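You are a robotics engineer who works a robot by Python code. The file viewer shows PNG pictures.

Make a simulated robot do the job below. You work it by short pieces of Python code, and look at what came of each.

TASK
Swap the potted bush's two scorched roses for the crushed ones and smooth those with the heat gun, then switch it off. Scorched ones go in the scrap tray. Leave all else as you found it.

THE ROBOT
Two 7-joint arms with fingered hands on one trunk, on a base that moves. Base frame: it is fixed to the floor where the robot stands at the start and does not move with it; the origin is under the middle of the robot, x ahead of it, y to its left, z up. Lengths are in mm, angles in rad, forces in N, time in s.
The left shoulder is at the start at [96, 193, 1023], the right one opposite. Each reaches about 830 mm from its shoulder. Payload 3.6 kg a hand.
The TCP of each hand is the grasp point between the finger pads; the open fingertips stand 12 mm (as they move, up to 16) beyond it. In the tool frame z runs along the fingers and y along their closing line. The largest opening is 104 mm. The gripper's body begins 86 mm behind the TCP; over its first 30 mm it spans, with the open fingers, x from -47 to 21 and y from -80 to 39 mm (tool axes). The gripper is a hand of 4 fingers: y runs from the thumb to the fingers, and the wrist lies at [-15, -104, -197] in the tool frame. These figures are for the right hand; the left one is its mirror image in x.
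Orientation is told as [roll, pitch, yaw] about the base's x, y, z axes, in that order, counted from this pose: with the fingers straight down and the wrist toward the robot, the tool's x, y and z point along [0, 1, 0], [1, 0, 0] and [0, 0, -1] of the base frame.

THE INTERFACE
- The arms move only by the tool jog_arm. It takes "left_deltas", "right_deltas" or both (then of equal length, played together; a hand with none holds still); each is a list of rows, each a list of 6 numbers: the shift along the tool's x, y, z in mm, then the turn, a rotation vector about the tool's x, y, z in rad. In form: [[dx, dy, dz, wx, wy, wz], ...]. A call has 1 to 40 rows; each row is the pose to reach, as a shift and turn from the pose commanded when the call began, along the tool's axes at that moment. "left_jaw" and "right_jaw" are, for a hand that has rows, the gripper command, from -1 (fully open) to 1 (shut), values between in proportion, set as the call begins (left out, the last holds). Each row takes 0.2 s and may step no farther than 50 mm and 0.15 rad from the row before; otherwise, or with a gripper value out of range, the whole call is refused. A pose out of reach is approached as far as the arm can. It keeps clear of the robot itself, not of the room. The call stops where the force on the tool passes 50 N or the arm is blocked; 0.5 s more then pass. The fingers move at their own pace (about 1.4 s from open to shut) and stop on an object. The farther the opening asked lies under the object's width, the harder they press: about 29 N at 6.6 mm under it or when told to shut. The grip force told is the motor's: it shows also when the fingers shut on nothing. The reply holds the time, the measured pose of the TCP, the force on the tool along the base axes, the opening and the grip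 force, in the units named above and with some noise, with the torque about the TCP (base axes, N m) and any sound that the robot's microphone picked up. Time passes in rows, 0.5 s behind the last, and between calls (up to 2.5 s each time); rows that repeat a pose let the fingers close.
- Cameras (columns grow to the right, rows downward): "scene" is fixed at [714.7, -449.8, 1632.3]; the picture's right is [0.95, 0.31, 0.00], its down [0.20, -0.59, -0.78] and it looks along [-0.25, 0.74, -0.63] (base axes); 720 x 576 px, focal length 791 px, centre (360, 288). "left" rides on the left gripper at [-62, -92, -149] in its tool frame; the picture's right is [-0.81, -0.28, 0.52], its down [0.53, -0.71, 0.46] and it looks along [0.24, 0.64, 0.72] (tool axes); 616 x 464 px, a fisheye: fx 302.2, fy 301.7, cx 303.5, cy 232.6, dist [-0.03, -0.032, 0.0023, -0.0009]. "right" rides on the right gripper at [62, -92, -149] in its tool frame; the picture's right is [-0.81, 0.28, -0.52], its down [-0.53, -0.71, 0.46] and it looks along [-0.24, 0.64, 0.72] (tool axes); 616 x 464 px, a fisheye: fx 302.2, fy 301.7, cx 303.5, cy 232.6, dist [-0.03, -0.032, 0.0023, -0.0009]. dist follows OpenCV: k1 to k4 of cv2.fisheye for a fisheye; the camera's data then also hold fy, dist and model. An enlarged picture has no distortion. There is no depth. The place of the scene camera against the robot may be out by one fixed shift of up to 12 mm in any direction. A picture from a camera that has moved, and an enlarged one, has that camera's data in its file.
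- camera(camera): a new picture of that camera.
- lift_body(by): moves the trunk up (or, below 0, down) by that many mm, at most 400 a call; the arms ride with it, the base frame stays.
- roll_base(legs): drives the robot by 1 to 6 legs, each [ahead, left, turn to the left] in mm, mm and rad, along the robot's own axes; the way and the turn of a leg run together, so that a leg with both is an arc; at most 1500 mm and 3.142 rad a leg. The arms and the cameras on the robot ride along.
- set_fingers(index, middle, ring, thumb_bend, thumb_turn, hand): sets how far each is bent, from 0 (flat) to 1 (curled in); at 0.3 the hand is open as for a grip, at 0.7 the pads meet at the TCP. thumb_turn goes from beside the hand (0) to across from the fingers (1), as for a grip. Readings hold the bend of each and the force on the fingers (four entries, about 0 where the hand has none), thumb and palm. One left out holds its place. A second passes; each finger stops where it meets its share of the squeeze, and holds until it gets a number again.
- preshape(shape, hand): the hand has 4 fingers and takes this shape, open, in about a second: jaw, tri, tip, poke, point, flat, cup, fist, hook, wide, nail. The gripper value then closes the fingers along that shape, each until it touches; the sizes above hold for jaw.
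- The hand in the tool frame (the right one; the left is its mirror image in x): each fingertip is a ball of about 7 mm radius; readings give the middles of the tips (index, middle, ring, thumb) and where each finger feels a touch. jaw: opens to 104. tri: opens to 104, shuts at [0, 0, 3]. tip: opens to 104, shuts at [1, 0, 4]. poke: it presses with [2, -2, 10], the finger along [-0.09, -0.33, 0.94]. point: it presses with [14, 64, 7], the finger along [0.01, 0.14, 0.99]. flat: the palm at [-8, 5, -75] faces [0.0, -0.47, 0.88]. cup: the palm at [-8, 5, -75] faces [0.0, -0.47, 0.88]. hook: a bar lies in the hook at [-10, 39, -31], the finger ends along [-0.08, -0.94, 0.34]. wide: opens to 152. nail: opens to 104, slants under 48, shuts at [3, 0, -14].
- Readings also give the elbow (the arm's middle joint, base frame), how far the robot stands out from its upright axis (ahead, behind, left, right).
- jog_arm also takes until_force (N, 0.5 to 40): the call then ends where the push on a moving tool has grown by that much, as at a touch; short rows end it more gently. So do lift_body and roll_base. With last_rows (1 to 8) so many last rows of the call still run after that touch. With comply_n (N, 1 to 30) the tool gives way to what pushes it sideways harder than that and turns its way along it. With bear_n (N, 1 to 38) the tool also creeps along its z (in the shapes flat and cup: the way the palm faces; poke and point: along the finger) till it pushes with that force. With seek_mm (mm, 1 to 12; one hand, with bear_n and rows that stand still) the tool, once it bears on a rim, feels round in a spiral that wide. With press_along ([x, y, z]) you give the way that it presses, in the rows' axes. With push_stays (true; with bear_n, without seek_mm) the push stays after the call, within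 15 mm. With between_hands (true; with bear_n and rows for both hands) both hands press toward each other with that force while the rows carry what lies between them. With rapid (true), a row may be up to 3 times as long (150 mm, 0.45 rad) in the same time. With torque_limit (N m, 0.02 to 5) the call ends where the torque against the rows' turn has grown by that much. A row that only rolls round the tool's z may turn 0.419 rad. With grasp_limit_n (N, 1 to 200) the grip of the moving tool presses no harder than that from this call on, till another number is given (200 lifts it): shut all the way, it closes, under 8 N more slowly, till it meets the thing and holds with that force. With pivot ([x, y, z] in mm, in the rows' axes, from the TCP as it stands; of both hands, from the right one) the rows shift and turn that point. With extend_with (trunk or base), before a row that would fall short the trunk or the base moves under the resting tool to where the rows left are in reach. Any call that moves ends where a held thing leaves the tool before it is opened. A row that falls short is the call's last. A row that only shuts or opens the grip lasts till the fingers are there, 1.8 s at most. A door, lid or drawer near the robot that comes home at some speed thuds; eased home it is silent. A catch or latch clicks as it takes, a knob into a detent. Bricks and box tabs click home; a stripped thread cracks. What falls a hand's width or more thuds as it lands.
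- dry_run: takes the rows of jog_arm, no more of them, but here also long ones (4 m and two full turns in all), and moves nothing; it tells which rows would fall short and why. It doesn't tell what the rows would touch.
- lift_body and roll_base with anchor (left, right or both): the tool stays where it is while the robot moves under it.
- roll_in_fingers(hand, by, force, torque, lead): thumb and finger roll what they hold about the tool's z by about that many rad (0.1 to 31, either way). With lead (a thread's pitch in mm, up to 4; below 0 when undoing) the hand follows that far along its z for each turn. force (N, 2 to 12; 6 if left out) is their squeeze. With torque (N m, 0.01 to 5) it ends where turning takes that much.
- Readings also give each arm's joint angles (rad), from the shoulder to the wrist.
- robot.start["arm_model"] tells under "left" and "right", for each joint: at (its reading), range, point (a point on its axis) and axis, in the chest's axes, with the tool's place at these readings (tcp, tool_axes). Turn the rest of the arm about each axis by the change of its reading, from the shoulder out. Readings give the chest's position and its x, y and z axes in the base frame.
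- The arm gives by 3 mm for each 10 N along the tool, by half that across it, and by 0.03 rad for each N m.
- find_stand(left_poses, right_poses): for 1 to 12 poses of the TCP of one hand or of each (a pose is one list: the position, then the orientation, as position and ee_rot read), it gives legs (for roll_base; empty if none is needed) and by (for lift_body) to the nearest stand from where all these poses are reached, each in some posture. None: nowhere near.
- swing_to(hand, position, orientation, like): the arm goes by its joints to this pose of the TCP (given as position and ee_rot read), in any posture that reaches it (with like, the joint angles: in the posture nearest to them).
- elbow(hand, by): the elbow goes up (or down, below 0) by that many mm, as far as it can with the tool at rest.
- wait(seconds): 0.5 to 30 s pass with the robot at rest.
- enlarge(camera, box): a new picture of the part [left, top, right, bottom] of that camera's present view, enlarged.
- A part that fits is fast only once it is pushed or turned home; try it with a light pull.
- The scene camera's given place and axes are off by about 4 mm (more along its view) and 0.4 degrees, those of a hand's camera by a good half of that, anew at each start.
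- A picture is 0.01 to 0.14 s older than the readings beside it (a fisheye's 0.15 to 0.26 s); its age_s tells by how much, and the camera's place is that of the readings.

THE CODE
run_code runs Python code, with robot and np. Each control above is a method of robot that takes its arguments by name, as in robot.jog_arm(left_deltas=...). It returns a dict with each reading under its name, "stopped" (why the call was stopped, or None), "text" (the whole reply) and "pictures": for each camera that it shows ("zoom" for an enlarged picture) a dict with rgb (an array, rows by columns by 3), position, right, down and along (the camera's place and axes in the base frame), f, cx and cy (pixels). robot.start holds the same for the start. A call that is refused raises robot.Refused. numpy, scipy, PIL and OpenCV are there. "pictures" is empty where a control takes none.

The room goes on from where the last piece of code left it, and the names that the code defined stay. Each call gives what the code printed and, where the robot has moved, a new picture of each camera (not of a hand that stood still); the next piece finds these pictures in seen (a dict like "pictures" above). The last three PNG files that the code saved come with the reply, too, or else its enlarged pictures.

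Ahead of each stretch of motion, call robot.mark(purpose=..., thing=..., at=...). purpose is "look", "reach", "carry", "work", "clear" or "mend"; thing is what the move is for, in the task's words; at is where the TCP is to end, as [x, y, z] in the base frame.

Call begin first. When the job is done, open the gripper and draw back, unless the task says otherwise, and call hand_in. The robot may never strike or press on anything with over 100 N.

Request:
begin()

```text
The code runs in /workdir/runs/start0.
time_s: 0.0
left_position: [335.8, 467.1, 1039.9]
left_ee_rot: [-0.001, 0.0, -0.001]
left_force: [0.0, 0.3, -0.5]
left_moment: [0.03, -0.01, 0.01]
left_opening: 103.8
left_grasp_force: 0.0
left_shape: jaw
left_bend: [0.3, 0.3, 0.3, 0.3, 0.97]
left_finger forces: [0.0, 0.0, 0.0, 0.0, 0.1, 0.0]
left_fingertips: [[-6.0, 58.2, 3.8], [11.2, 58.4, 4.3], [27.5, 60.3, 0.5], [0.1, -58.9, 1.9]]
left_joint angles: [0.394, 1.356, 1.312, 1.953, 1.595, -1.998, 0.192]
left_elbow: [93.4, 503.8, 981.8]
right_position: [476.0, 94.9, 954.2]
right_ee_rot: [0.001, -0.001, -0.001]
right_force: [-0.3, 0.3, 0.6]
right_moment: [-0.04, 0.01, 0.05]
right_opening: 103.4
right_grasp_force: 0.1
right_shape: jaw
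right_bend: [0.3, 0.3, 0.3, 0.3, 0.97]
right_finger forces: [0.1, 0.1, 0.0, 0.0, 0.0, 0.0]
right_fingertips: [[6.3, 58.1, 2.3], [-10.7, 59.0, 3.8], [-28.5, 59.2, 0.0], [0.5, -59.4, 2.1]]
right_joint angles: [2.269, 0.075, -1.203, 1.85, -2.1, 1.986, -1.592]
right_elbow: [409.2, -191.5, 1049.6]
trunk travel left (down, up): [-250.0, 286.0]
robot x, y, heading: [-0.4, -1.8, -0.0]
stands out: [552.0, 292.0, 577.0, 260.0]
chest position: [79.7, -0.9, 1034.1]
chest axes: [[0.8012, 0.0, -0.5984], [0.0, 1.0, 0.0], [0.5984, 0.0, 0.8012]]
at 0 s; pictures: scene, right, left
```

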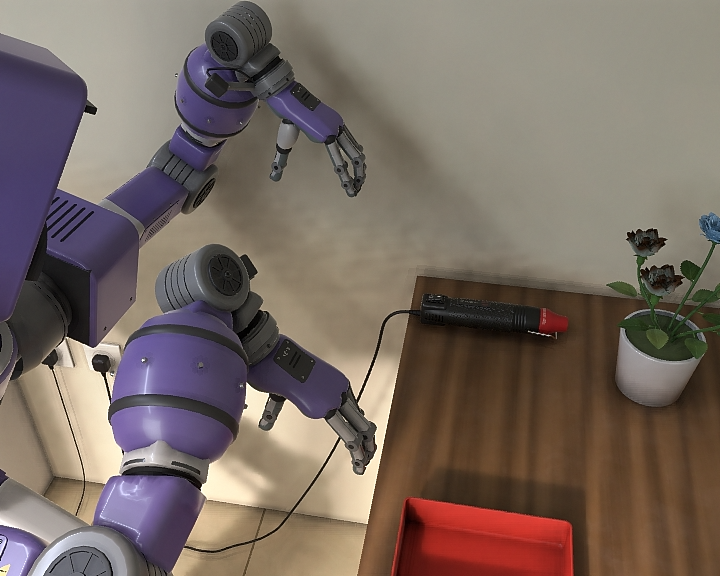

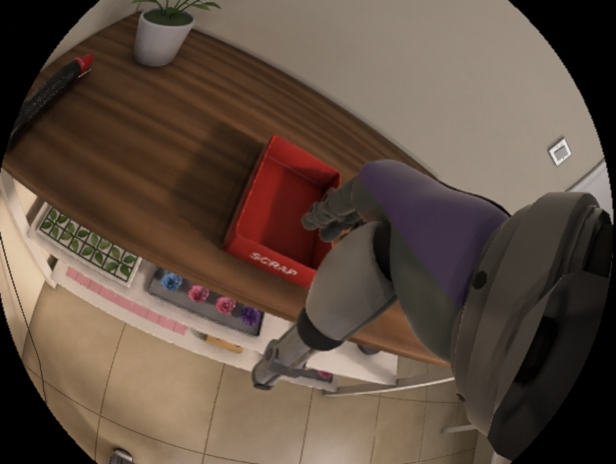

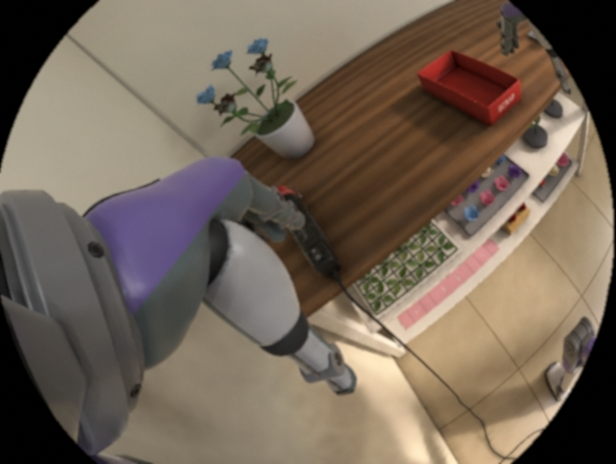

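```python
print(robot.start.keys())
for k,v in robot.start['pictures'].items():
    print(k,{a:(b if a!='rgb' else b.shape) for a,b in v.items()})
print(robot.start['arm_model'])
r=robot.enlarge(camera='scene',box=[580,190,720,420])
r=robot.enlarge(camera='scene',box=[400,250,600,380])
r=robot.enlarge(camera='left',box=[340,110,600,350])
```

```text
dict_keys(['stopped', 'text', 'time_s', 'left_position', 'left_ee_rot', 'left_force', 'left_moment', 'left_opening', 'left_grasp_force', 'left_shape', 'left_bend', 'left_finger forces', 'left_fingertips', 'left_joint angles', 'left_elbow', 'right_position', 'right_ee_rot', 'right_force', 'right_moment', 'right_opening', 'right_grasp_force', 'right_shape', 'right_bend', 'right_finger forces', 'right_fingertips', 'right_joint angles', 'right_elbow', 'trunk travel left (down, up)', 'robot x, y, heading', 'stands out', 'chest position', 'chest axes', 'pictures', 'arm_model'])
scene {'position': array([ 714.7, -449.8, 1632.3]), 'right': array([0.9493, 0.3143, 0.    ]), 'down': array([ 0.1966, -0.5939, -0.7801]), 'along': array([-0.2452,  0.7406, -0.6256]), 'f': 791.3, 'cx': 360.0, 'cy': 288.0, 'age_s': 0.05, 'rgb': (576, 720, 3)}
right {'position': array([ 383.8,  156.9, 1102.7]), 'right': array([ 0.274 , -0.811 ,  0.5169]), 'down': array([-0.7134, -0.5319, -0.4562]), 'along': array([ 0.6449, -0.2438, -0.7242]), 'f': 302.2, 'cx': 303.5, 'cy': 232.6, 'fy': 301.7, 'dist': array([-0.03  , -0.032 ,  0.0023, -0.0009]), 'model': 'fisheye', 'age_s': 0.199, 'rgb': (464, 616, 3)}
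left {'position': array([ 242.6,  404.8, 1188.6]), 'right': array([-0.2753, -0.8109, -0.5164]), 'down': array([-0.7139,  0.5322, -0.4551]), 'along': array([ 0.6439,  0.2433, -0.7254]), 'f': 302.2, 'cx': 303.5, 'cy': 232.6, 'fy': 301.7, 'dist': array([-0.03  , -0.032 ,  0.0023, -0.0009]), 'model': 'fisheye', 'age_s': 0.211, 'rgb': (464, 616, 3)}
{'left': {'at': [0.39427, 1.35542, 1.31284, 1.95372, 1.59593, -1.99893, 0.19164], 'range': [[-1.15192, 2.96706], [-0.40143, 2.56563], [-2.56563, 2.56563], [0.03491, 2.51327], [-2.86234, 2.86234], [-2.00713, 2.00713], [-3.00197, 3.00197]], 'point': [[20.0, 124.6, 0.0], [20.0, 192.6, 0.0], [27.7, 284.0, -18.5], [41.9, 503.4, -33.3], [29.0, 516.1, 61.7], [-0.1, 482.2, 252.3], [52.7, 482.2, 237.0]], 'axis': [[0.0, -1.0, 0.0], [0.9233, 0.0, 0.3842], [-0.0821, -0.9769, 0.1973], [0.9885, -0.0545, 0.1413], [0.1488, 0.1733, -0.9736], [-0.0534, -0.9817, -0.1829], [-0.9601, 0.0001, 0.2797]], 'slides': [False, False, False, False, False, False, False], 'tcp': [201.6, 467.2, 156.8], 'tool_axes': [[0.0001, 1.0, 0.0], [0.8012, -0.0001, 0.5984], [0.5984, 0.0, -0.8012]]}, 'right': {'at': [2.2684, 0.07453, -1.20183, 1.84987, -2.09911, 1.98688, -1.59157], 'range': [[-1.15192, 2.96706], [-0.40143, 2.56563], [-2.56563, 2.56563], [0.03491, 2.51327], [-2.86234, 2.86234], [-2.00713, 2.00713], [-3.00197, 3.00197]], 'point': [[20.0, -124.6, 0.0], [20.0, -192.6, 0.0], [91.5, -199.6, 60.0], [253.2, -188.7, 209.2], [238.0, -99.1, 242.0], [163.2, 80.1, 267.8], [216.0, 80.0, 252.4]], 'axis': [[0.0, -1.0, 0.0], [0.6424, 0.0, -0.7663], [0.7642, -0.0745, 0.6407], [-0.6198, -0.3597, 0.6975], [-0.3821, 0.9146, 0.1321], [-0.2796, 0.0218, -0.9599], [0.9601, -0.0003, -0.2797]], 'slides': [False, False, False, False, False, False, False], 'tcp': [364.9, 95.0, 172.3], 'tool_axes':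 [[0.0006, 1.0, 0.0009], [0.8012, -0.001, 0.5984], [0.5984, 0.0004, -0.8012]]}}
at 0 s; pictures: 002_zoom.png, 003_zoom.png, 004_zoom.png
```

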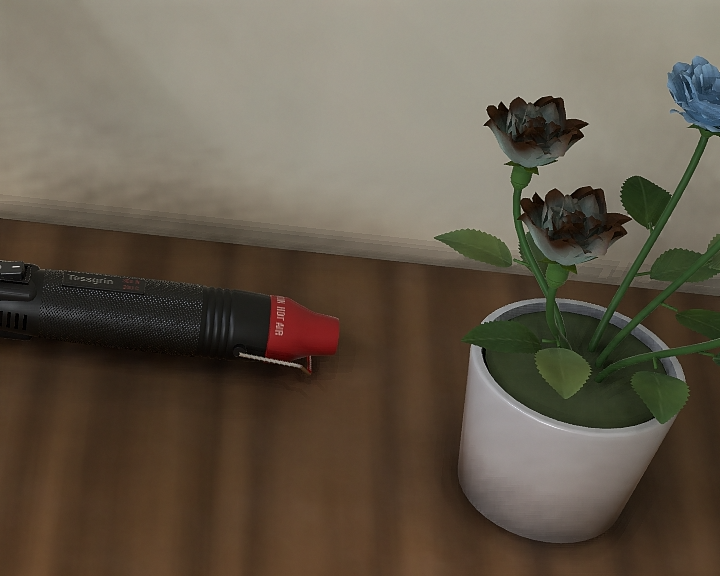

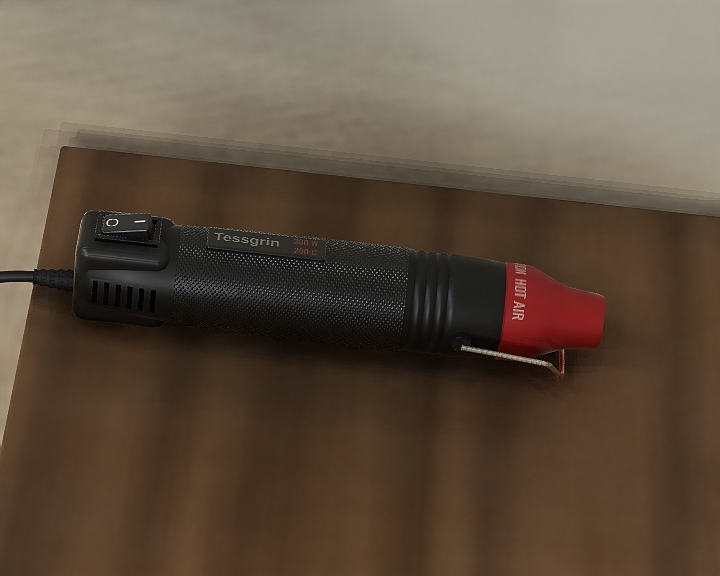

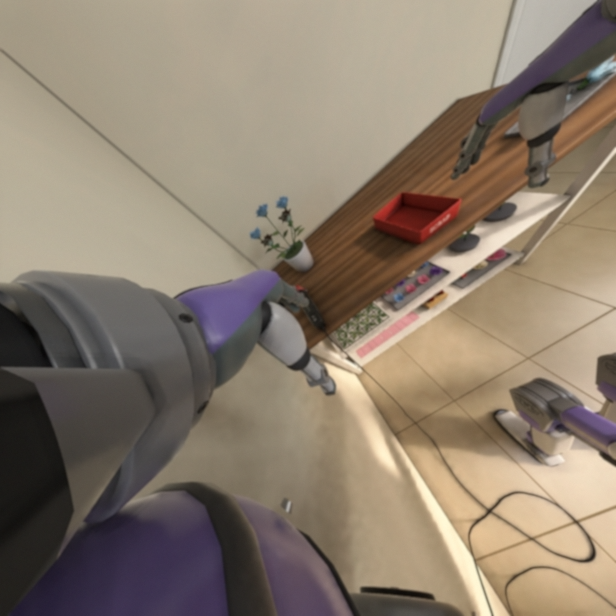

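```python
z=r['pictures']['zoom']
print({a:(b if a!='rgb' else b.shape) for a,b in z.items()}); print(r['text'])
r=robot.enlarge(camera='right',box=[140,250,280,350]);z=r['pictures']['zoom']
print({a:(b if a!='rgb' else b.shape) for a,b in z.items()}); print(r['text'])
r=robot.enlarge(camera='left',box=[490,0,600,110]);z=r['pictures']['zoom']
print({a:(b if a!='rgb' else b.shape) for a,b in z.items()}); print(r['text'])
r=robot.enlarge(camera='left',box=[180,30,320,170]);z=r['pictures']['zoom']
print({a:(b if a!='rgb' else b.shape) for a,b in z.items()}); print(r['text'])
```

```text
{'position': array([ 242.6,  404.8, 1188.6]), 'right': array([-0.2753, -0.8109, -0.5164]), 'down': array([-0.7139,  0.5322, -0.4551]), 'along': array([ 0.6439,  0.2433, -0.7254]), 'f': 143.6, 'cx': 307.8, 'cy': 307.8, 'age_s': 0.211, 'rgb': (616, 616, 3)}
0.48 times; it has an f, cx and cy of its own
{'position': array([ 383.8,  156.9, 1102.7]), 'right': array([ 0.274 , -0.811 ,  0.5169]), 'down': array([-0.7134, -0.5319, -0.4562]), 'along': array([ 0.6449, -0.2438, -0.7242]), 'f': 1064.0, 'cx': 698.9, 'cy': 25.6, 'age_s': 0.199, 'rgb': (616, 616, 3)}
3.52 times; it has an f, cx and cy of its own
{'position': array([ 242.6,  404.8, 1188.6]), 'right': array([-0.2753, -0.8109, -0.5164]), 'down': array([-0.7139,  0.5322, -0.4551]), 'along': array([ 0.6439,  0.2433, -0.7254]), 'f': 379.8, 'cx': -198.6, 'cy': 814.3, 'age_s': 0.211, 'rgb': (616, 616, 3)}
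1.26 times; it has an f, cx and cy of its own
{'position': array([ 242.6,  404.8, 1188.6]), 'right': array([-0.2753, -0.8109, -0.5164]), 'down': array([-0.7139,  0.5322, -0.4551]), 'along': array([ 0.6439,  0.2433, -0.7254]), 'f': 890.4, 'cx': 522.9, 'cy': 803.9, 'age_s': 0.211, 'rgb': (616, 616, 3)}
2.95 times; it has an f, cx and cy of its own
at 0 s; pictures: 005_zoom.png, 006_zoom.png, 007_zoom.png
```

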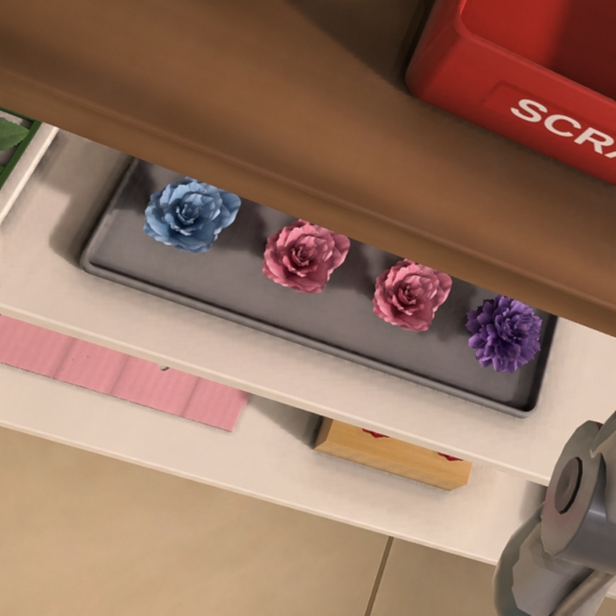

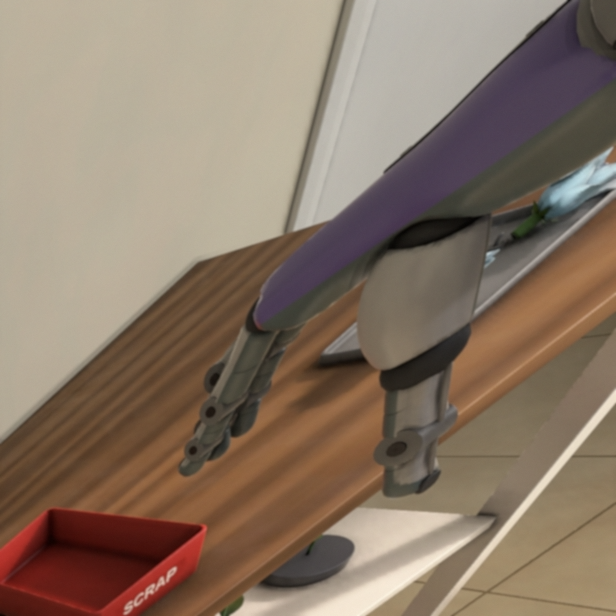

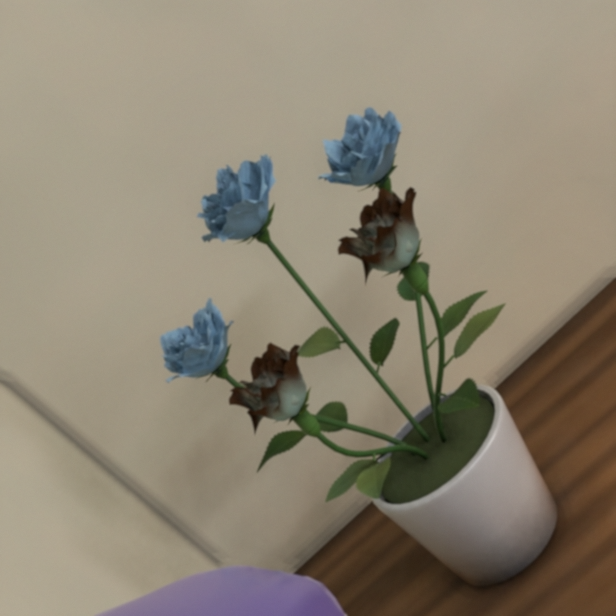

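```python
import cv2
from PIL import Image
from scipy.spatial.transform import Rotation as Rot
np.set_printoptions(precision=3,suppress=True,linewidth=160)
def ray(p,u,v):
    fy=p.get('fy',p['f'])
    x=(u-p['cx'])/p['f']; y=(v-p['cy'])/fy
    if p.get('model')=='fisheye':
        td=np.hypot(x,y); k=p['dist']; t=td
        for _ in range(30):
            t=t-(t*(1+k[0]*t**2+k[1]*t**4+k[2]*t**6+k[3]*t**8)-td)/(1+3*k[0]*t**2+5*k[1]*t**4+7*k[2]*t**6+9*k[3]*t**8)
        s=np.sin(t)/max(td,1e-9); d=x*s*np.array(p['right'])+y*s*np.array(p['down'])+np.cos(t)*np.array(p['along'])
    else:
        d=x*np.array(p['right'])+y*np.array(p['down'])+np.array(p['along'])
    return np.array(p['position'],float),d/np.linalg.norm(d)
def proj(p,X):
    d=np.array(X,float)-p['position']; x=d@p['right'];y=d@p['down'];z=d@p['along']
    fy=p.get('fy',p['f'])
    if p.get('model')=='fisheye':
        r=np.hypot(x,y);t=np.arctan2(r,z);k=p['dist']
        td=t*(1+k[0]*t**2+k[1]*t**4+k[2]*t**6+k[3]*t**8)
        return np.array([p['cx']+p['f']*td*x/r,p['cy']+fy*td*y/r])
    return np.array([p['cx']+p['f']*x/z,p['cy']+fy*y/z])
def tri(*obs):
    A=np.zeros((3,3));b=np.zeros(3);rs=[]
    for p,u,v in obs:
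        o,d=ray(p,u,v);M=np.eye(3)-np.outer(d,d);A+=M;b+=M@o;rs.append((o,M))
    X=np.linalg.solve(A,b)
    return X,[round(float(np.linalg.norm(M@(X-o))),1) for o,M in rs]
def onz(p,u,v,z):
    o,d=ray(p,u,v);return o+d*(z-o[2])/d[2]
Z={}
def zoom(name,cam,box):
    r=robot.enlarge(camera=cam,box=[int(b) for b in box]);Z[name]=r['pictures']['zoom'];return Z[name]
S0=robot.start['pictures']
Z['Lbush']=z
zoom('Ltray','left',[545,40,585,90])
zoom('Rbush','right',[115,0,225,80])
zoom('Sbush','scene',[600,205,720,325])
for k in Z: print(k,Z[k]['f'],Z[k]['cx'],Z[k]['cy'],Z[k]['rgb'].shape)
```

```text
Lbush 890.4 522.9 803.9 (616, 616, 3)
Ltray 447.7 -344.2 959.8 (616, 616, 3)
Rbush 718.5 829.1 1027.9 (616, 616, 3)
Sbush 3798.1 -1008.0 398.4 (576, 720, 3)
at 0 s; pictures: 008_zoom.png, 009_zoom.png, 010_zoom.png
```

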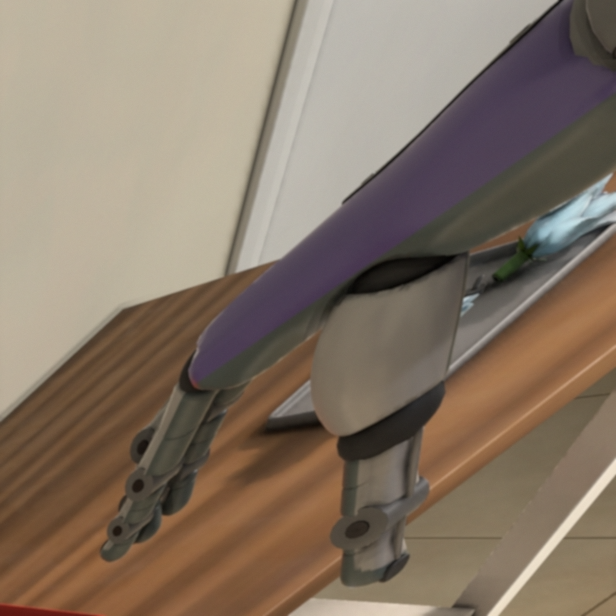

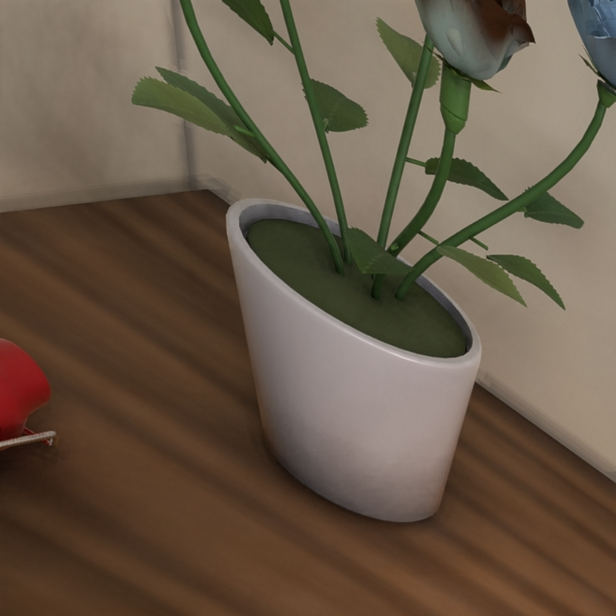

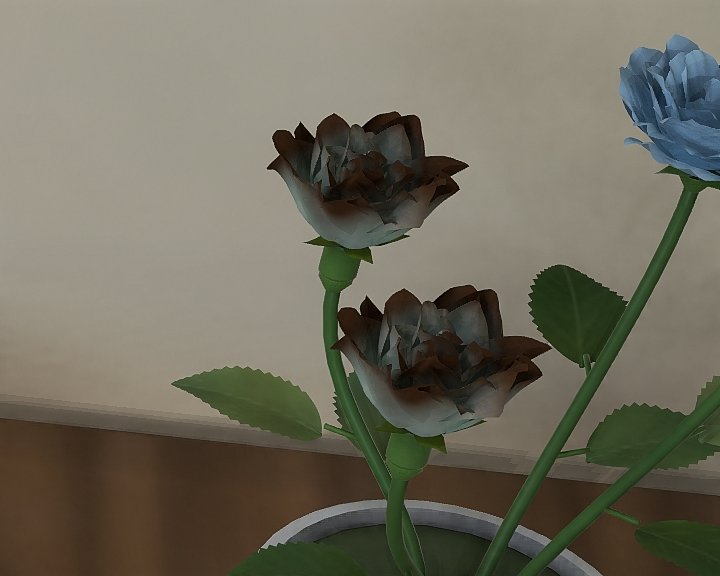

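```python
print('hubA',tri((Z['Sbush'],339,268),(Z['Lbush'],309,424)))
print('hubB',tri((Z['Sbush'],407,455),(Z['Lbush'],416,278),(Z['Rbush'],455,100)))
print('hubB',tri((Z['Sbush'],407,455),(Z['Lbush'],416,278)))
zoom('Sgun','scene',[400,250,600,380])
zoom('Lgun','left',[260,170,360,290])
zoom('Rgun','right',[5,45,105,145])
```

```text
hubA (array([808.956, 523.323, 962.647]), [1.5, 1.5])
hubB (array([827.18 , 421.872, 978.014]), [1.9, 3.1, 3.9])
hubB (array([828.59 , 419.299, 978.861]), [0.8, 0.8])
at 0 s; pictures: 011_zoom.png, 012_zoom.png, 013_zoom.png
```

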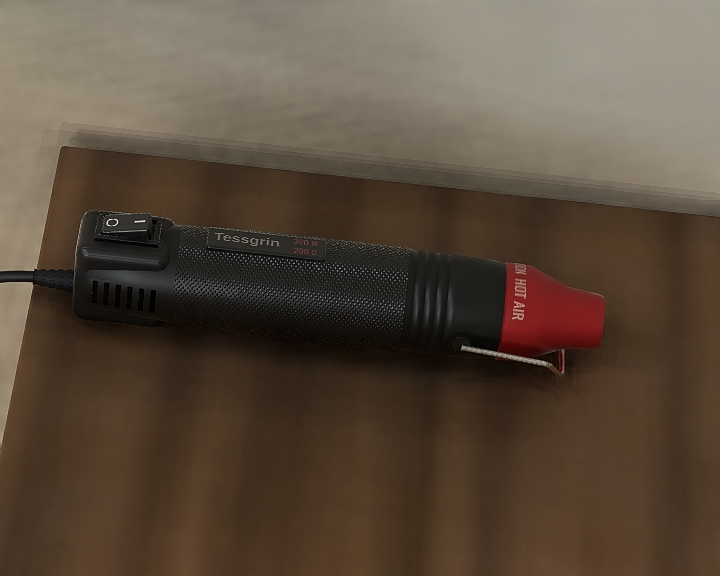

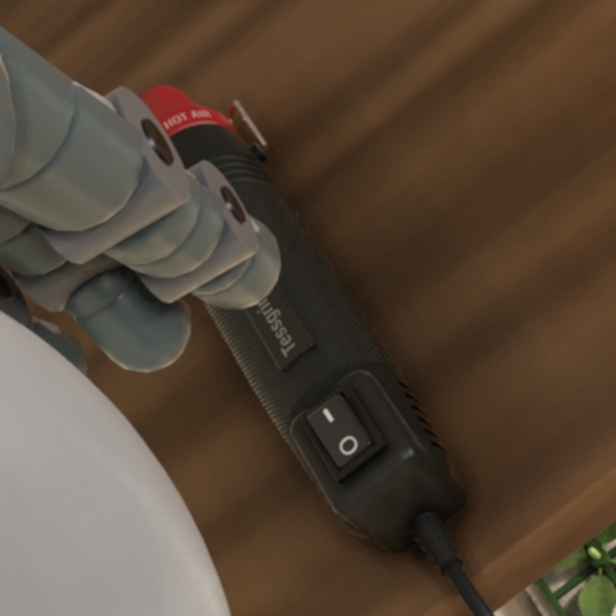

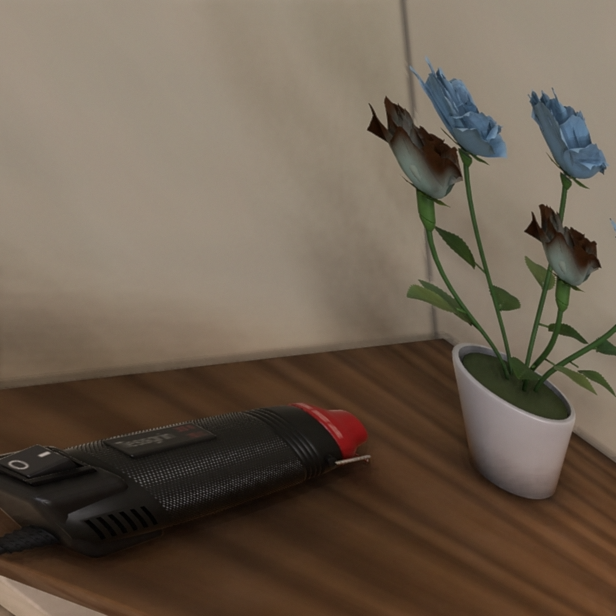

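```python
print('O',tri((Z['Sgun'],112,222),(Z['Lgun'],348,445),(Z['Rgun'],19,464)))
print('I',tri((Z['Sgun'],140,222),(Z['Lgun'],328,415),(Z['Rgun'],43,454)))
print('cord root',tri((Z['Sgun'],74,281),(Z['Lgun'],424,521),(Z['Rgun'],55,535)))
print('stand foot',tri((Z['Sgun'],562,374),(Z['Lgun'],235,102),(Z['Rgun'],369,458)))
print('hubA',tri((Z['Sbush'],339,268),(Z['Lbush'],309,424),(Z['Rgun'],426,212)))
print('hubB',tri((Z['Sbush'],407,455),(Z['Lbush'],416,278),(Z['Rgun'],562,297)))
print('hubA LR',tri((Z['Lbush'],309,424),(Z['Rgun'],426,212)))
print('hubB LR',tri((Z['Lbush'],416,278),(Z['Rgun'],562,297)))
# tray corners
print('tray FL',tri((S0['scene'],407,498),(S0['right'],225,247),(S0['left'],491,121)))
print('tray BL',tri((S0['scene'],572,522),(S0['right'],274,137),(S0['left'],419,73)))
print('tray FL',tri((S0['scene'],407,498),(S0['right'],225,247)))
print('tray BL',tri((S0['scene'],572,522),(S0['right'],274,137)))
for z in (740,750,760):
    print(z,onz(Z['Sgun'],62,147,z),onz(Z['Sgun'],719,215,z),onz(S0['scene'],360,575,z),onz(Z['Rgun'],440,339,z),onz(Z['Rbush'],210,189,z))
zoom('Rtray','right',[215,125,355,295])
zoom('Lall','left',[400,0,590,160])
zoom('Rfar','right',[380,140,470,260])
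```

```text
O (array([511.013, 522.249, 821.921]), [2.7, 2.8, 1.6])
I (array([523.094, 524.164, 823.846]), [2.9, 2.7, 2.2])
cord root (array([497.007, 518.971, 785.157]), [2.3, 2.8, 0.6])
stand foot (array([714.239, 525.859, 786.105]), [4.0, 4.6, 5.6])
hubA (array([807.272, 525.494, 962.121]), [2.3, 3.2, 4.0])
hubB (array([827.169, 422.074, 977.532]), [2.0, 3.4, 4.2])
hubA LR (array([795.417, 519.93 , 965.815]), [0.9, 0.9])
hubB LR (array([814.903, 418.743, 981.064]), [1.9, 1.9])
tray FL (array([569.559, 139.669, 803.928]), [12.3, 3.9, 8.8])
tray BL (array([772.271, 158.757, 822.946]), [7.1, 6.4, 8.3])
tray FL (array([573.636, 143.531, 801.336]), [7.8, 7.8])
tray BL (array([777.498, 165.618, 816.151]), [2.9, 2.9])
740 [453.566 673.507 740.   ] [776.893 722.72  740.   ] [543.914  66.009 740.   ] [1080.196  767.994  740.   ] [1090.9    769.635  740.   ]
750 [456.493 660.918 750.   ] [776.196 709.58  750.   ] [545.828  60.229 750.   ] [1060.995  751.145  750.   ] [1071.405  752.741  750.   ]
760 [459.419 648.329 760.   ] [775.499 696.439 760.   ] [547.742  54.448 760.   ] [1041.795  734.297  760.   ] [1051.909  735.847  760.   ]
at 0 s; pictures: 014_zoom.png, 015_zoom.png, 016_zoom.png
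```

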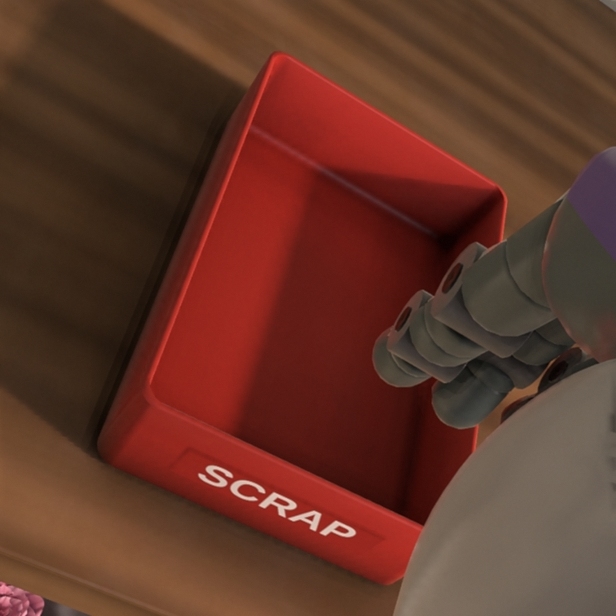

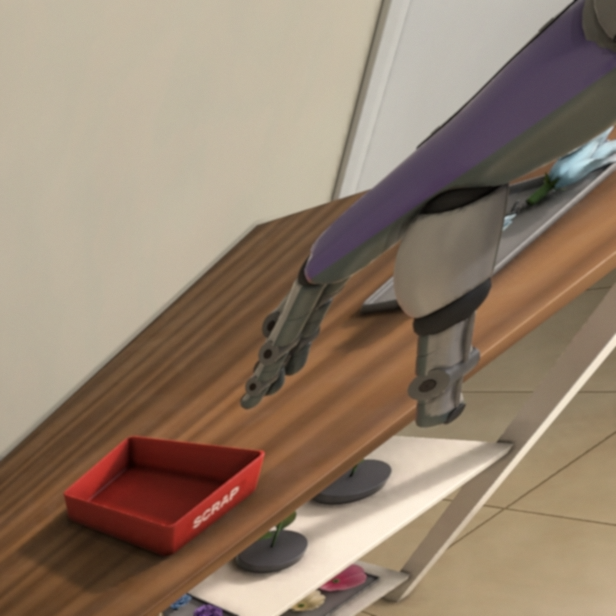

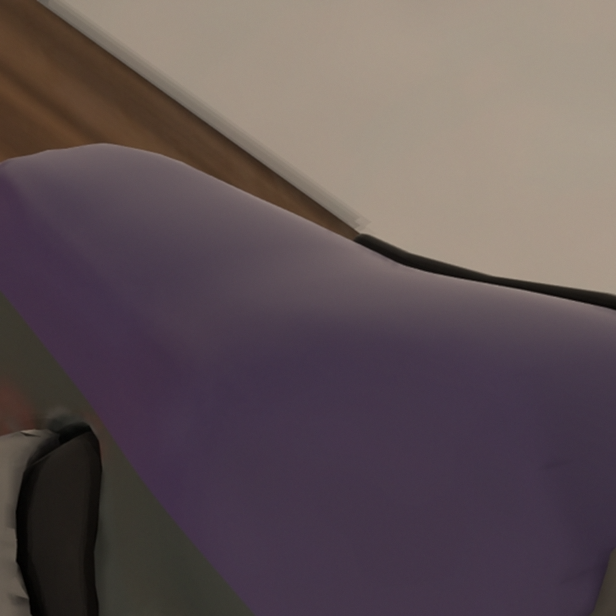

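```python
print('FL top',tri((Z['Rtray'],148,390),(Z['Lall'],172,527)))
print('FL bot',tri((Z['Rtray'],100,452),(Z['Lall'],172,552)))
print('BL top',tri((Z['Rtray'],275,53),(Z['Lall'],66,494)))
print('BR top',tri((Z['Rtray'],505,188),(Z['Lall'],130,437)))
print('O LR',tri((Z['Lgun'],348,445),(Z['Rgun'],19,464)))
print('I LR',tri((Z['Lgun'],328,415),(Z['Rgun'],43,454)))
for z in (760,770,780):
    print(z,'corner far right',onz(Z['Lall'],256,225,z),'tray corner',onz(Z['Lall'],363,306,z),'rose hub',onz(Z['Lall'],538,193,z+15),'edge',onz(Z['Lall'],615,255,z),onz(Z['Lall'],130,615,z))
zoom('Stray','scene',[380,440,600,576])
zoom('Shand','scene',[240,370,400,490])
zoom('ShandL','scene',[250,110,390,210])
```

```text
FL top (array([565.888, 137.683, 836.384]), [3.5, 3.5])
FL bot (array([561.596, 138.402, 799.289]), [2.4, 2.4])
BL top (array([745.846, 163.882, 838.107]), [1.0, 1.0])
BR top (array([760.437,  48.226, 842.03 ]), [1.3, 1.3])
O LR (array([507.807, 519.174, 824.878]), [1.0, 1.0])
I LR (array([519.162, 520.584, 827.591]), [0.6, 0.6])
760 corner far right [1237.179 -575.114  760.   ] tray corner [ 789.568 -326.879  760.   ] rose hub [ 748.676 -472.632  775.   ] edge [ 605.822 -379.977  760.   ] [536.263 212.132 760.   ]
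770 corner far right [1213.974 -552.251  770.   ] tray corner [ 776.806 -309.808  770.   ] rose hub [ 736.44  -451.417  785.   ] edge [ 597.348 -361.666  770.   ] [529.411 216.627 770.   ]
780 corner far right [1190.769 -529.387  780.   ] tray corner [ 764.044 -292.737  780.   ] rose hub [ 724.204 -430.203  795.   ] edge [ 588.873 -343.356  780.   ] [522.56  221.123 780.   ]
at 0 s; pictures: 017_zoom.png, 018_zoom.png, 019_zoom.png
```

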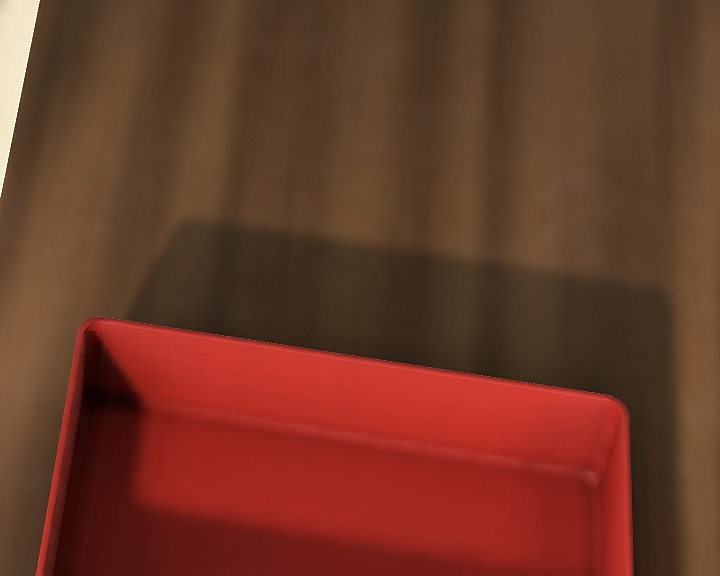

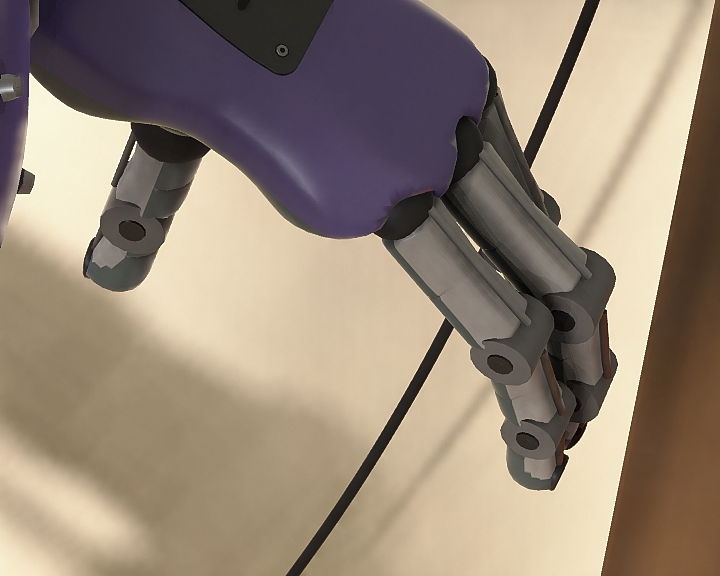

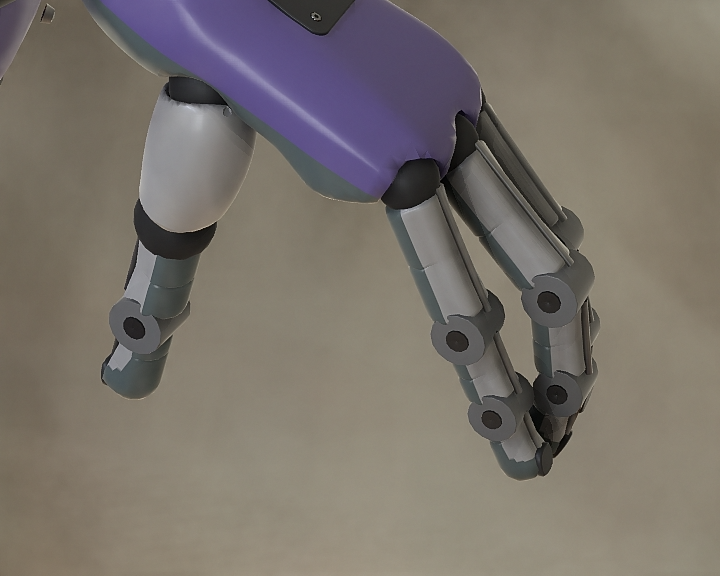

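```python
R0=np.array([[0,1,0],[1,0,0],[0,0,-1]],float).T
def Rof(rpy): return Rot.from_euler('xyz',rpy).as_matrix()@R0
def rpy_of(R): return Rot.from_matrix(R@R0.T).as_euler('xyz')
ST=robot.start
def pose(h,s=None):
    s=s or ST
    return np.array(s[h+'_position'],float),Rof(s[h+'_ee_rot'])
def tips(h,s=None):
    s=s or ST
    p,R=pose(h,s); return p+np.array(s[h+'_fingertips'])@R.T
for t in tips('right'): print(t,proj(Z['Shand'],t),proj(Z['Lall'],t))
for t in tips('left'): print(t,proj(Z['ShandL'],t),proj(Z['Lgun'],t))
print(Z['Shand']['f'],Z['ShandL']['f'])
print('FL top',tri((Z['Rtray'],148,390),(Z['Lall'],172,527),(Z['Stray'],85,322)))
print('BL top',tri((Z['Rtray'],275,53),(Z['Lall'],66,494),(Z['Stray'],622,401)))
```

```text
[534.109 101.144 951.964] [547.001 330.454] [245.688 399.904]
[534.993  84.145 950.448] [528.583 386.87 ] [265.068 386.934]
[535.171  66.341 954.231] [505.655 432.463] [288.554 365.677]
[416.603  95.461 952.041] [ 99.656 233.846] [425.317 415.657]
[ 393.994  461.038 1036.106] [500.044 444.369] [215.799 262.231]
[ 394.211  478.237 1035.589] [520.841 415.205] [125.563 324.918]
[ 396.127  494.539 1039.373] [545.803 376.046] [ 23.782 361.66 ]
[ 276.9    467.257 1038.   ] [118.214 359.25 ] [ 455.678 1116.779]
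3560.7 4069.4
FL top (array([577.61 , 133.22 , 823.564]), [4.4, 6.5, 3.4])
BL top (array([771.567, 159.641, 822.254]), [4.9, 7.6, 5.2])
at 0 s; pictures: none, as the robot has not moved
```

```python
zoom('Ssock','scene',[30,325,130,405])
zoom('Spot','scene',[590,290,720,415])
zoom('Lfloor','left',[400,270,600,464])
print(robot.dry_run(right_deltas=[[0,50,0,0,0,0]]))
```

```text
{'stopped': None, 'text': 'every row is in reach\nright fingertips at the last pose, as now bent (base frame): [[583.0, 101.0, 951.0], [584.0, 84.0, 950.0], [584.0, 67.0, 954.0], [466.0, 95.0, 952.0]]', 'every row is in reach': '', 'right fingertips at the last pose, as now bent (base frame)': [[583.0, 101.0, 951.0], [584.0, 84.0, 950.0], [584.0, 67.0, 954.0], [466.0, 95.0, 952.0]], 'pictures': {}}
at 0 s; pictures: scene, 020_zoom.png, 021_zoom.png, 022_zoom.png
```

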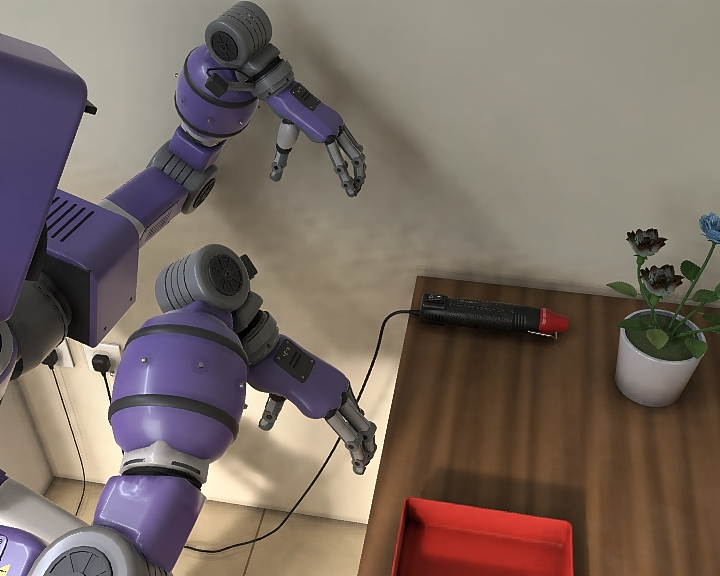

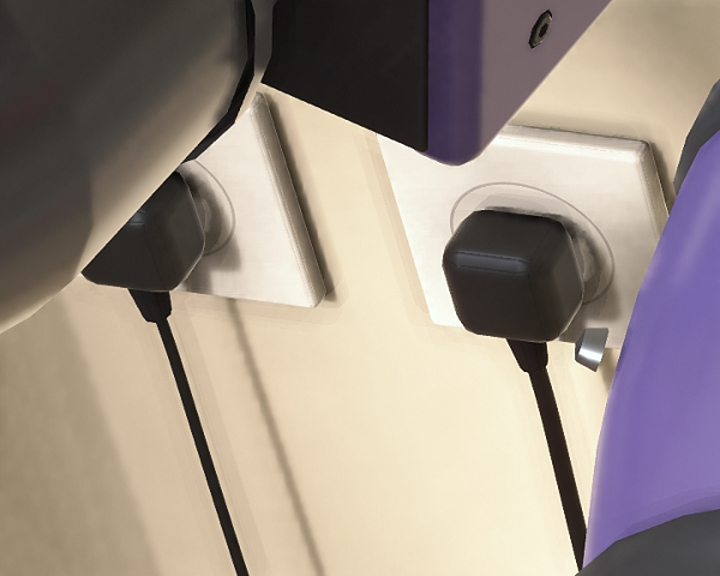

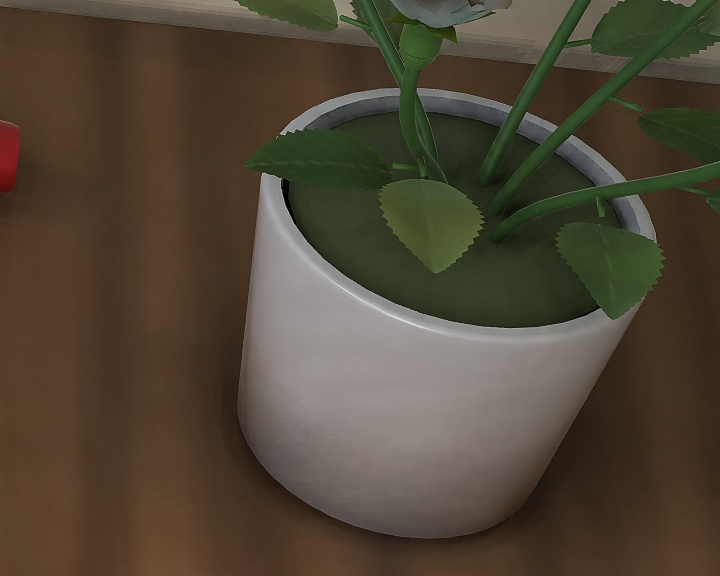

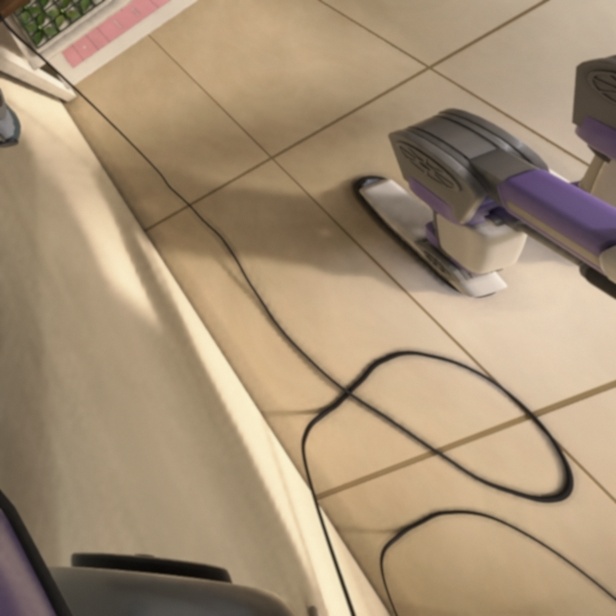

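```python
L=Z['Lfloor']
for n,uv in dict(wall1=(146,230),wall2=(318,497),wall0=(72,100),toe=(358,185),heel=(495,288),loop=(570,480),loop2=(400,352),cord=(230,250)).items(): print(n,onz(L,*uv,0))
for uv in [(55,477),(265,509),(366,524)]: print('scene wall',onz(S0['scene'],*uv,0))
print('blue1 hub',tri((Z['Lbush'],221,370),(Z['Rgun'],465,158)))
print('blue2 hub',tri((Z['Lbush'],262,235),(Z['Rgun'],566,181),(Z['Sbush'],695,185)))
print('blue3 hub',tri((Z['Lbush'],384,185),(Z['Rbush'],606,95)))
print('scorA',tri((Z['Lbush'],272,385),(Z['Rgun'],420,155),(Z['Sbush'],365,180)))
print('scorB',tri((Z['Lbush'],385,235),(Z['Rgun'],565,248),(Z['Sbush'],440,360)))
print('soil',tri((Z['Lbush'],432,445),(Z['Rbush'],368,280),(Z['Spot'],465,205)))
# wall corner line
o1,d1=ray(Z['Rgun'],435,335); print('corner', tri((Z['Rgun'],436,336),(Z['Lbush'],225,566)))
for z in (770,780,790):
  print(z,onz(Z['Rgun'],440,339,z),onz(Z['Lgun'],600,477,z),onz(Z['Lgun'],410,610,z),onz(Z['Sgun'],62,147,z),onz(Z['Sgun'],2,450,z),onz(Z['Stray'],2,190,z),onz(Z['Rtray'],5,555,z),onz(Z['Rtray'],150,612,z))
```

```text
wall1 [115.946 586.319   0.   ]
wall2 [-277.613  532.459    0.   ]
wall0 [471.898 606.026   0.   ]
toe [ 78.347 116.289   0.   ]
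heel [-96.091  65.375   0.   ]
loop [-283.254  184.295    0.   ]
loop2 [-143.866  265.08     0.   ]
cord [ 39.272 428.479   0.   ]
scene wall [-419.456  510.379    0.   ]
scene wall [125.89  589.406   0.   ]
scene wall [373.566 626.386   0.   ]
blue1 hub (array([887.032, 559.015, 991.136]), [2.3, 2.3])
blue2 hub (array([ 890.456,  479.97 , 1032.723]), [2.2, 9.3, 7.6])
blue3 hub (array([ 912.801,  405.043, 1000.542]), [1.9, 1.9])
scorA (array([808.152, 526.909, 991.593]), [3.7, 4.7, 2.7])
scorB (array([ 828.164,  424.025, 1006.681]), [4.4, 4.7, 3.2])
soil (array([861.033, 480.11 , 874.859]), [3.7, 3.2, 2.7])
corner (array([1027.011,  721.235,  795.892]), [25.4, 25.4])
770 [1022.595  717.448  770.   ] [484.451 462.872 770.   ] [477.686 537.244 770.   ] [462.346 635.74  770.   ] [493.541 420.034 770.   ] [520.979 225.442 770.   ] [529.737 146.568 770.   ] [536.899  94.45  770.   ]
780 [1003.394  700.6    780.   ] [478.673 461.485 780.   ] [472.07 534.08 780.  ] [465.272 623.151 780.   ] [496.106 409.946 780.   ] [523.225 217.611 780.   ] [525.35  146.879 780.   ] [532.297  96.327 780.   ]
790 [984.194 683.751 790.   ] [472.895 460.098 790.   ] [466.454 530.916 790.   ] [468.199 610.562 790.   ] [498.671 399.859 790.   ] [525.472 209.78  790.   ] [520.964 147.189 790.   ] [527.696  98.204 790.   ]
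at 0 s; pictures: none, as the robot has not moved
```

```python
from scipy.optimize import least_squares
AM=robot.start['arm_model']
def fk(h,q):
    m=AM[h];R=np.eye(3);t=np.zeros(3);pts=[]
    for i in range(7):
        p=np.array(m['point'][i]);a=np.array(m['axis'][i]);a=a/np.linalg.norm(a)
        pts.append(R@p+t)
        Ri=Rot.from_rotvec(a*(q[i]-m['at'][i])).as_matrix()
        t=t+R@(p-Ri@p);R=R@Ri
    return R@np.array(m['tcp'])+t,R@np.array(m['tool_axes']).T,np.array(pts)
def chest(s=None,dx=0,dy=0,dh=0,dz=0):
    s=s or ST
    c=np.array(s['chest position'],float);C=np.array(s['chest axes']).T
    b=np.array(list(s['robot x, y, heading'][:2])+[0.]);Rz=Rot.from_euler('z',dh).as_matrix()
    return b+Rz@(c-b)+[dx,dy,dz],Rz@C
def fkw(h,q,ch=None):
    c,C=ch or chest();p,R,pts=fk(h,q);return c+C@p,C@R,c+pts@C.T
def ik(h,p,R,q0,ch=None,w=0.5):
    ch=ch or chest();rg=np.array(AM[h]['range']);q0=np.clip(q0,rg[:,0]+1e-3,rg[:,1]-1e-3)
    def f(q):
        pp,RR,_=fkw(h,q,ch);return np.r_[pp-p,200*Rot.from_matrix(RR@R.T).as_rotvec(),w*(q-q0)]
    s=least_squares(f,q0,bounds=(rg[:,0],rg[:,1]));return s.x,np.linalg.norm(s.fun[:6])
def walld(p): p=np.atleast_2d(p);return (570+0.137*p[:,0]-p[:,1])*0.99
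def frame(z,x):
    z=np.array(z,float);z/=np.linalg.norm(z);x=np.array(x,float);x=x-z*(x@z);x/=np.linalg.norm(x);return np.c_[x,np.cross(z,x),z]
def frame_x(x,z):
    x=np.array(x,float);x/=np.linalg.norm(x);z=np.array(z,float);z=z-x*(x@z);z/=np.linalg.norm(z);return np.c_[x,np.cross(z,x),z]
def hd(a,e=0): a=np.radians(a);e=np.radians(e);return np.array([np.cos(a)*np.cos(e),np.sin(a)*np.cos(e),np.sin(e)])
from scipy.interpolate import CubicSpline
from scipy.spatial.transform import RotationSpline
def path(h,wps,step=35,rot=0.11,n=None,ease=True,start=None):
    p0,R0_=start or pose(h)
    P=[p0]+[np.array(w[0],float) for w in wps];Rs=[R0_]
    for w in wps: Rs.append(w[1] if w[1] is not None else Rs[-1])
    seg=[max(np.linalg.norm(P[i+1]-P[i])/step,Rot.from_matrix(Rs[i].T@Rs[i+1]).magnitude()/rot,1e-3) for i in range(len(wps))]
    T=np.r_[0,np.cumsum(seg)]
    from scipy.interpolate import PchipInterpolator
    from scipy.spatial.transform import Slerp
    cs=PchipInterpolator(T,np.array(P)) if len(P)>2 else (lambda t:P[0]+(P[1]-P[0])*t/T[-1])
    sl=Slerp(T,Rot.from_matrix(np.array(Rs)))
    n=n or max(1,int(np.ceil(T[-1]*(1.1 if ease else 1))))
    s=np.arange(1,n+1)/n
    if ease: s=s-0.3*np.sin(2*np.pi*s)/(2*np.pi)
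    out=[(np.array(cs(min(t,T[-1]))),sl(min(t,T[-1])).as_matrix()) for t in s*T[-1]]
    return out
def rows_of(h,poses,start=None):
    p0,R0_=start or pose(h)
    return [[float(x) for x in np.r_[R0_.T@(p-p0),Rot.from_matrix(R0_.T@R).as_rotvec()]] for p,R in poses]
def sim(h,poses,ch=None,q=None,every=3):
    q=np.array(ST[h+'_joint angles']) if q is None else q
    for i,(p,R) in enumerate(poses):
        q,e=ik(h,p,R,q,ch)
        if i%every==0 or i==len(poses)-1:
            pts=fkw(h,q,ch)[2];print(i,'e%.1f'%e,np.round(q,2),'elb',np.round(pts[3]),'wr',np.round(pts[5]),'wall',np.round(walld(pts[[3,5]])))
    return q
def upd(r,show=True):
    global ST
    ST={**ST,**{k:v for k,v in r.items() if k!='pictures'}}
    if show: print(r['text'])
    return r
p,R,pts=fkw('left',ST['left_joint angles']);print(p,pts,walld(pts))
# hub axes
for nm,o in dict(Abot=[(Z['Sbush'],334,288),(Z['Lbush'],317,434),(Z['Rgun'],428,229)],Atop=[(Z['Sbush'],343,246),(Z['Lbush'],300,413),(Z['Rgun'],424,192)],Bbot=[(Z['Sbush'],402,476),(Z['Lbush'],423,292),(Z['Rgun'],561,310),(Z['Rbush'],453,130)],Btop=[(Z['Sbush'],411,432),(Z['Lbush'],410,263),(Z['Rgun'],564,282),(Z['Rbush'],457,70)]).items():
    print(nm,tri(*o),tri(*o[1:]))
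```

```text
[ 335.398  466.452 1039.096] [[  95.724  123.7   1022.132]
 [  95.724  191.7   1022.132]
 [  90.831  283.112 1002.755]
 [  93.398  502.521  982.511]
 [ 140.005  515.232 1066.29 ]
 [ 230.939  481.354 1236.313]
 [ 264.084  481.386 1192.458]] [454.82  387.5   296.339  79.472  73.209 119.082 123.546]
Abot (array([807.698, 526.006, 953.777]), [2.3, 3.1, 3.7]) (array([797.012, 520.803, 957.024]), [1.3, 1.3])
Atop (array([806.487, 524.714, 971.434]), [2.3, 3.1, 4.2]) (array([794.028, 519.104, 975.415]), [0.2, 0.2])
Bbot (array([827.503, 423.824, 968.519]), [2.3, 4.0, 2.7, 2.2]) (array([817.49 , 420.047, 971.398]), [2.1, 1.3, 0.9])
Btop (array([825.168, 421.594, 986.804]), [3.2, 4.9, 3.1, 3.4]) (array([811.376, 416.71 , 990.653]), [1.8, 1.0, 0.8])
at 0 s; pictures: none, as the robot has not moved
```

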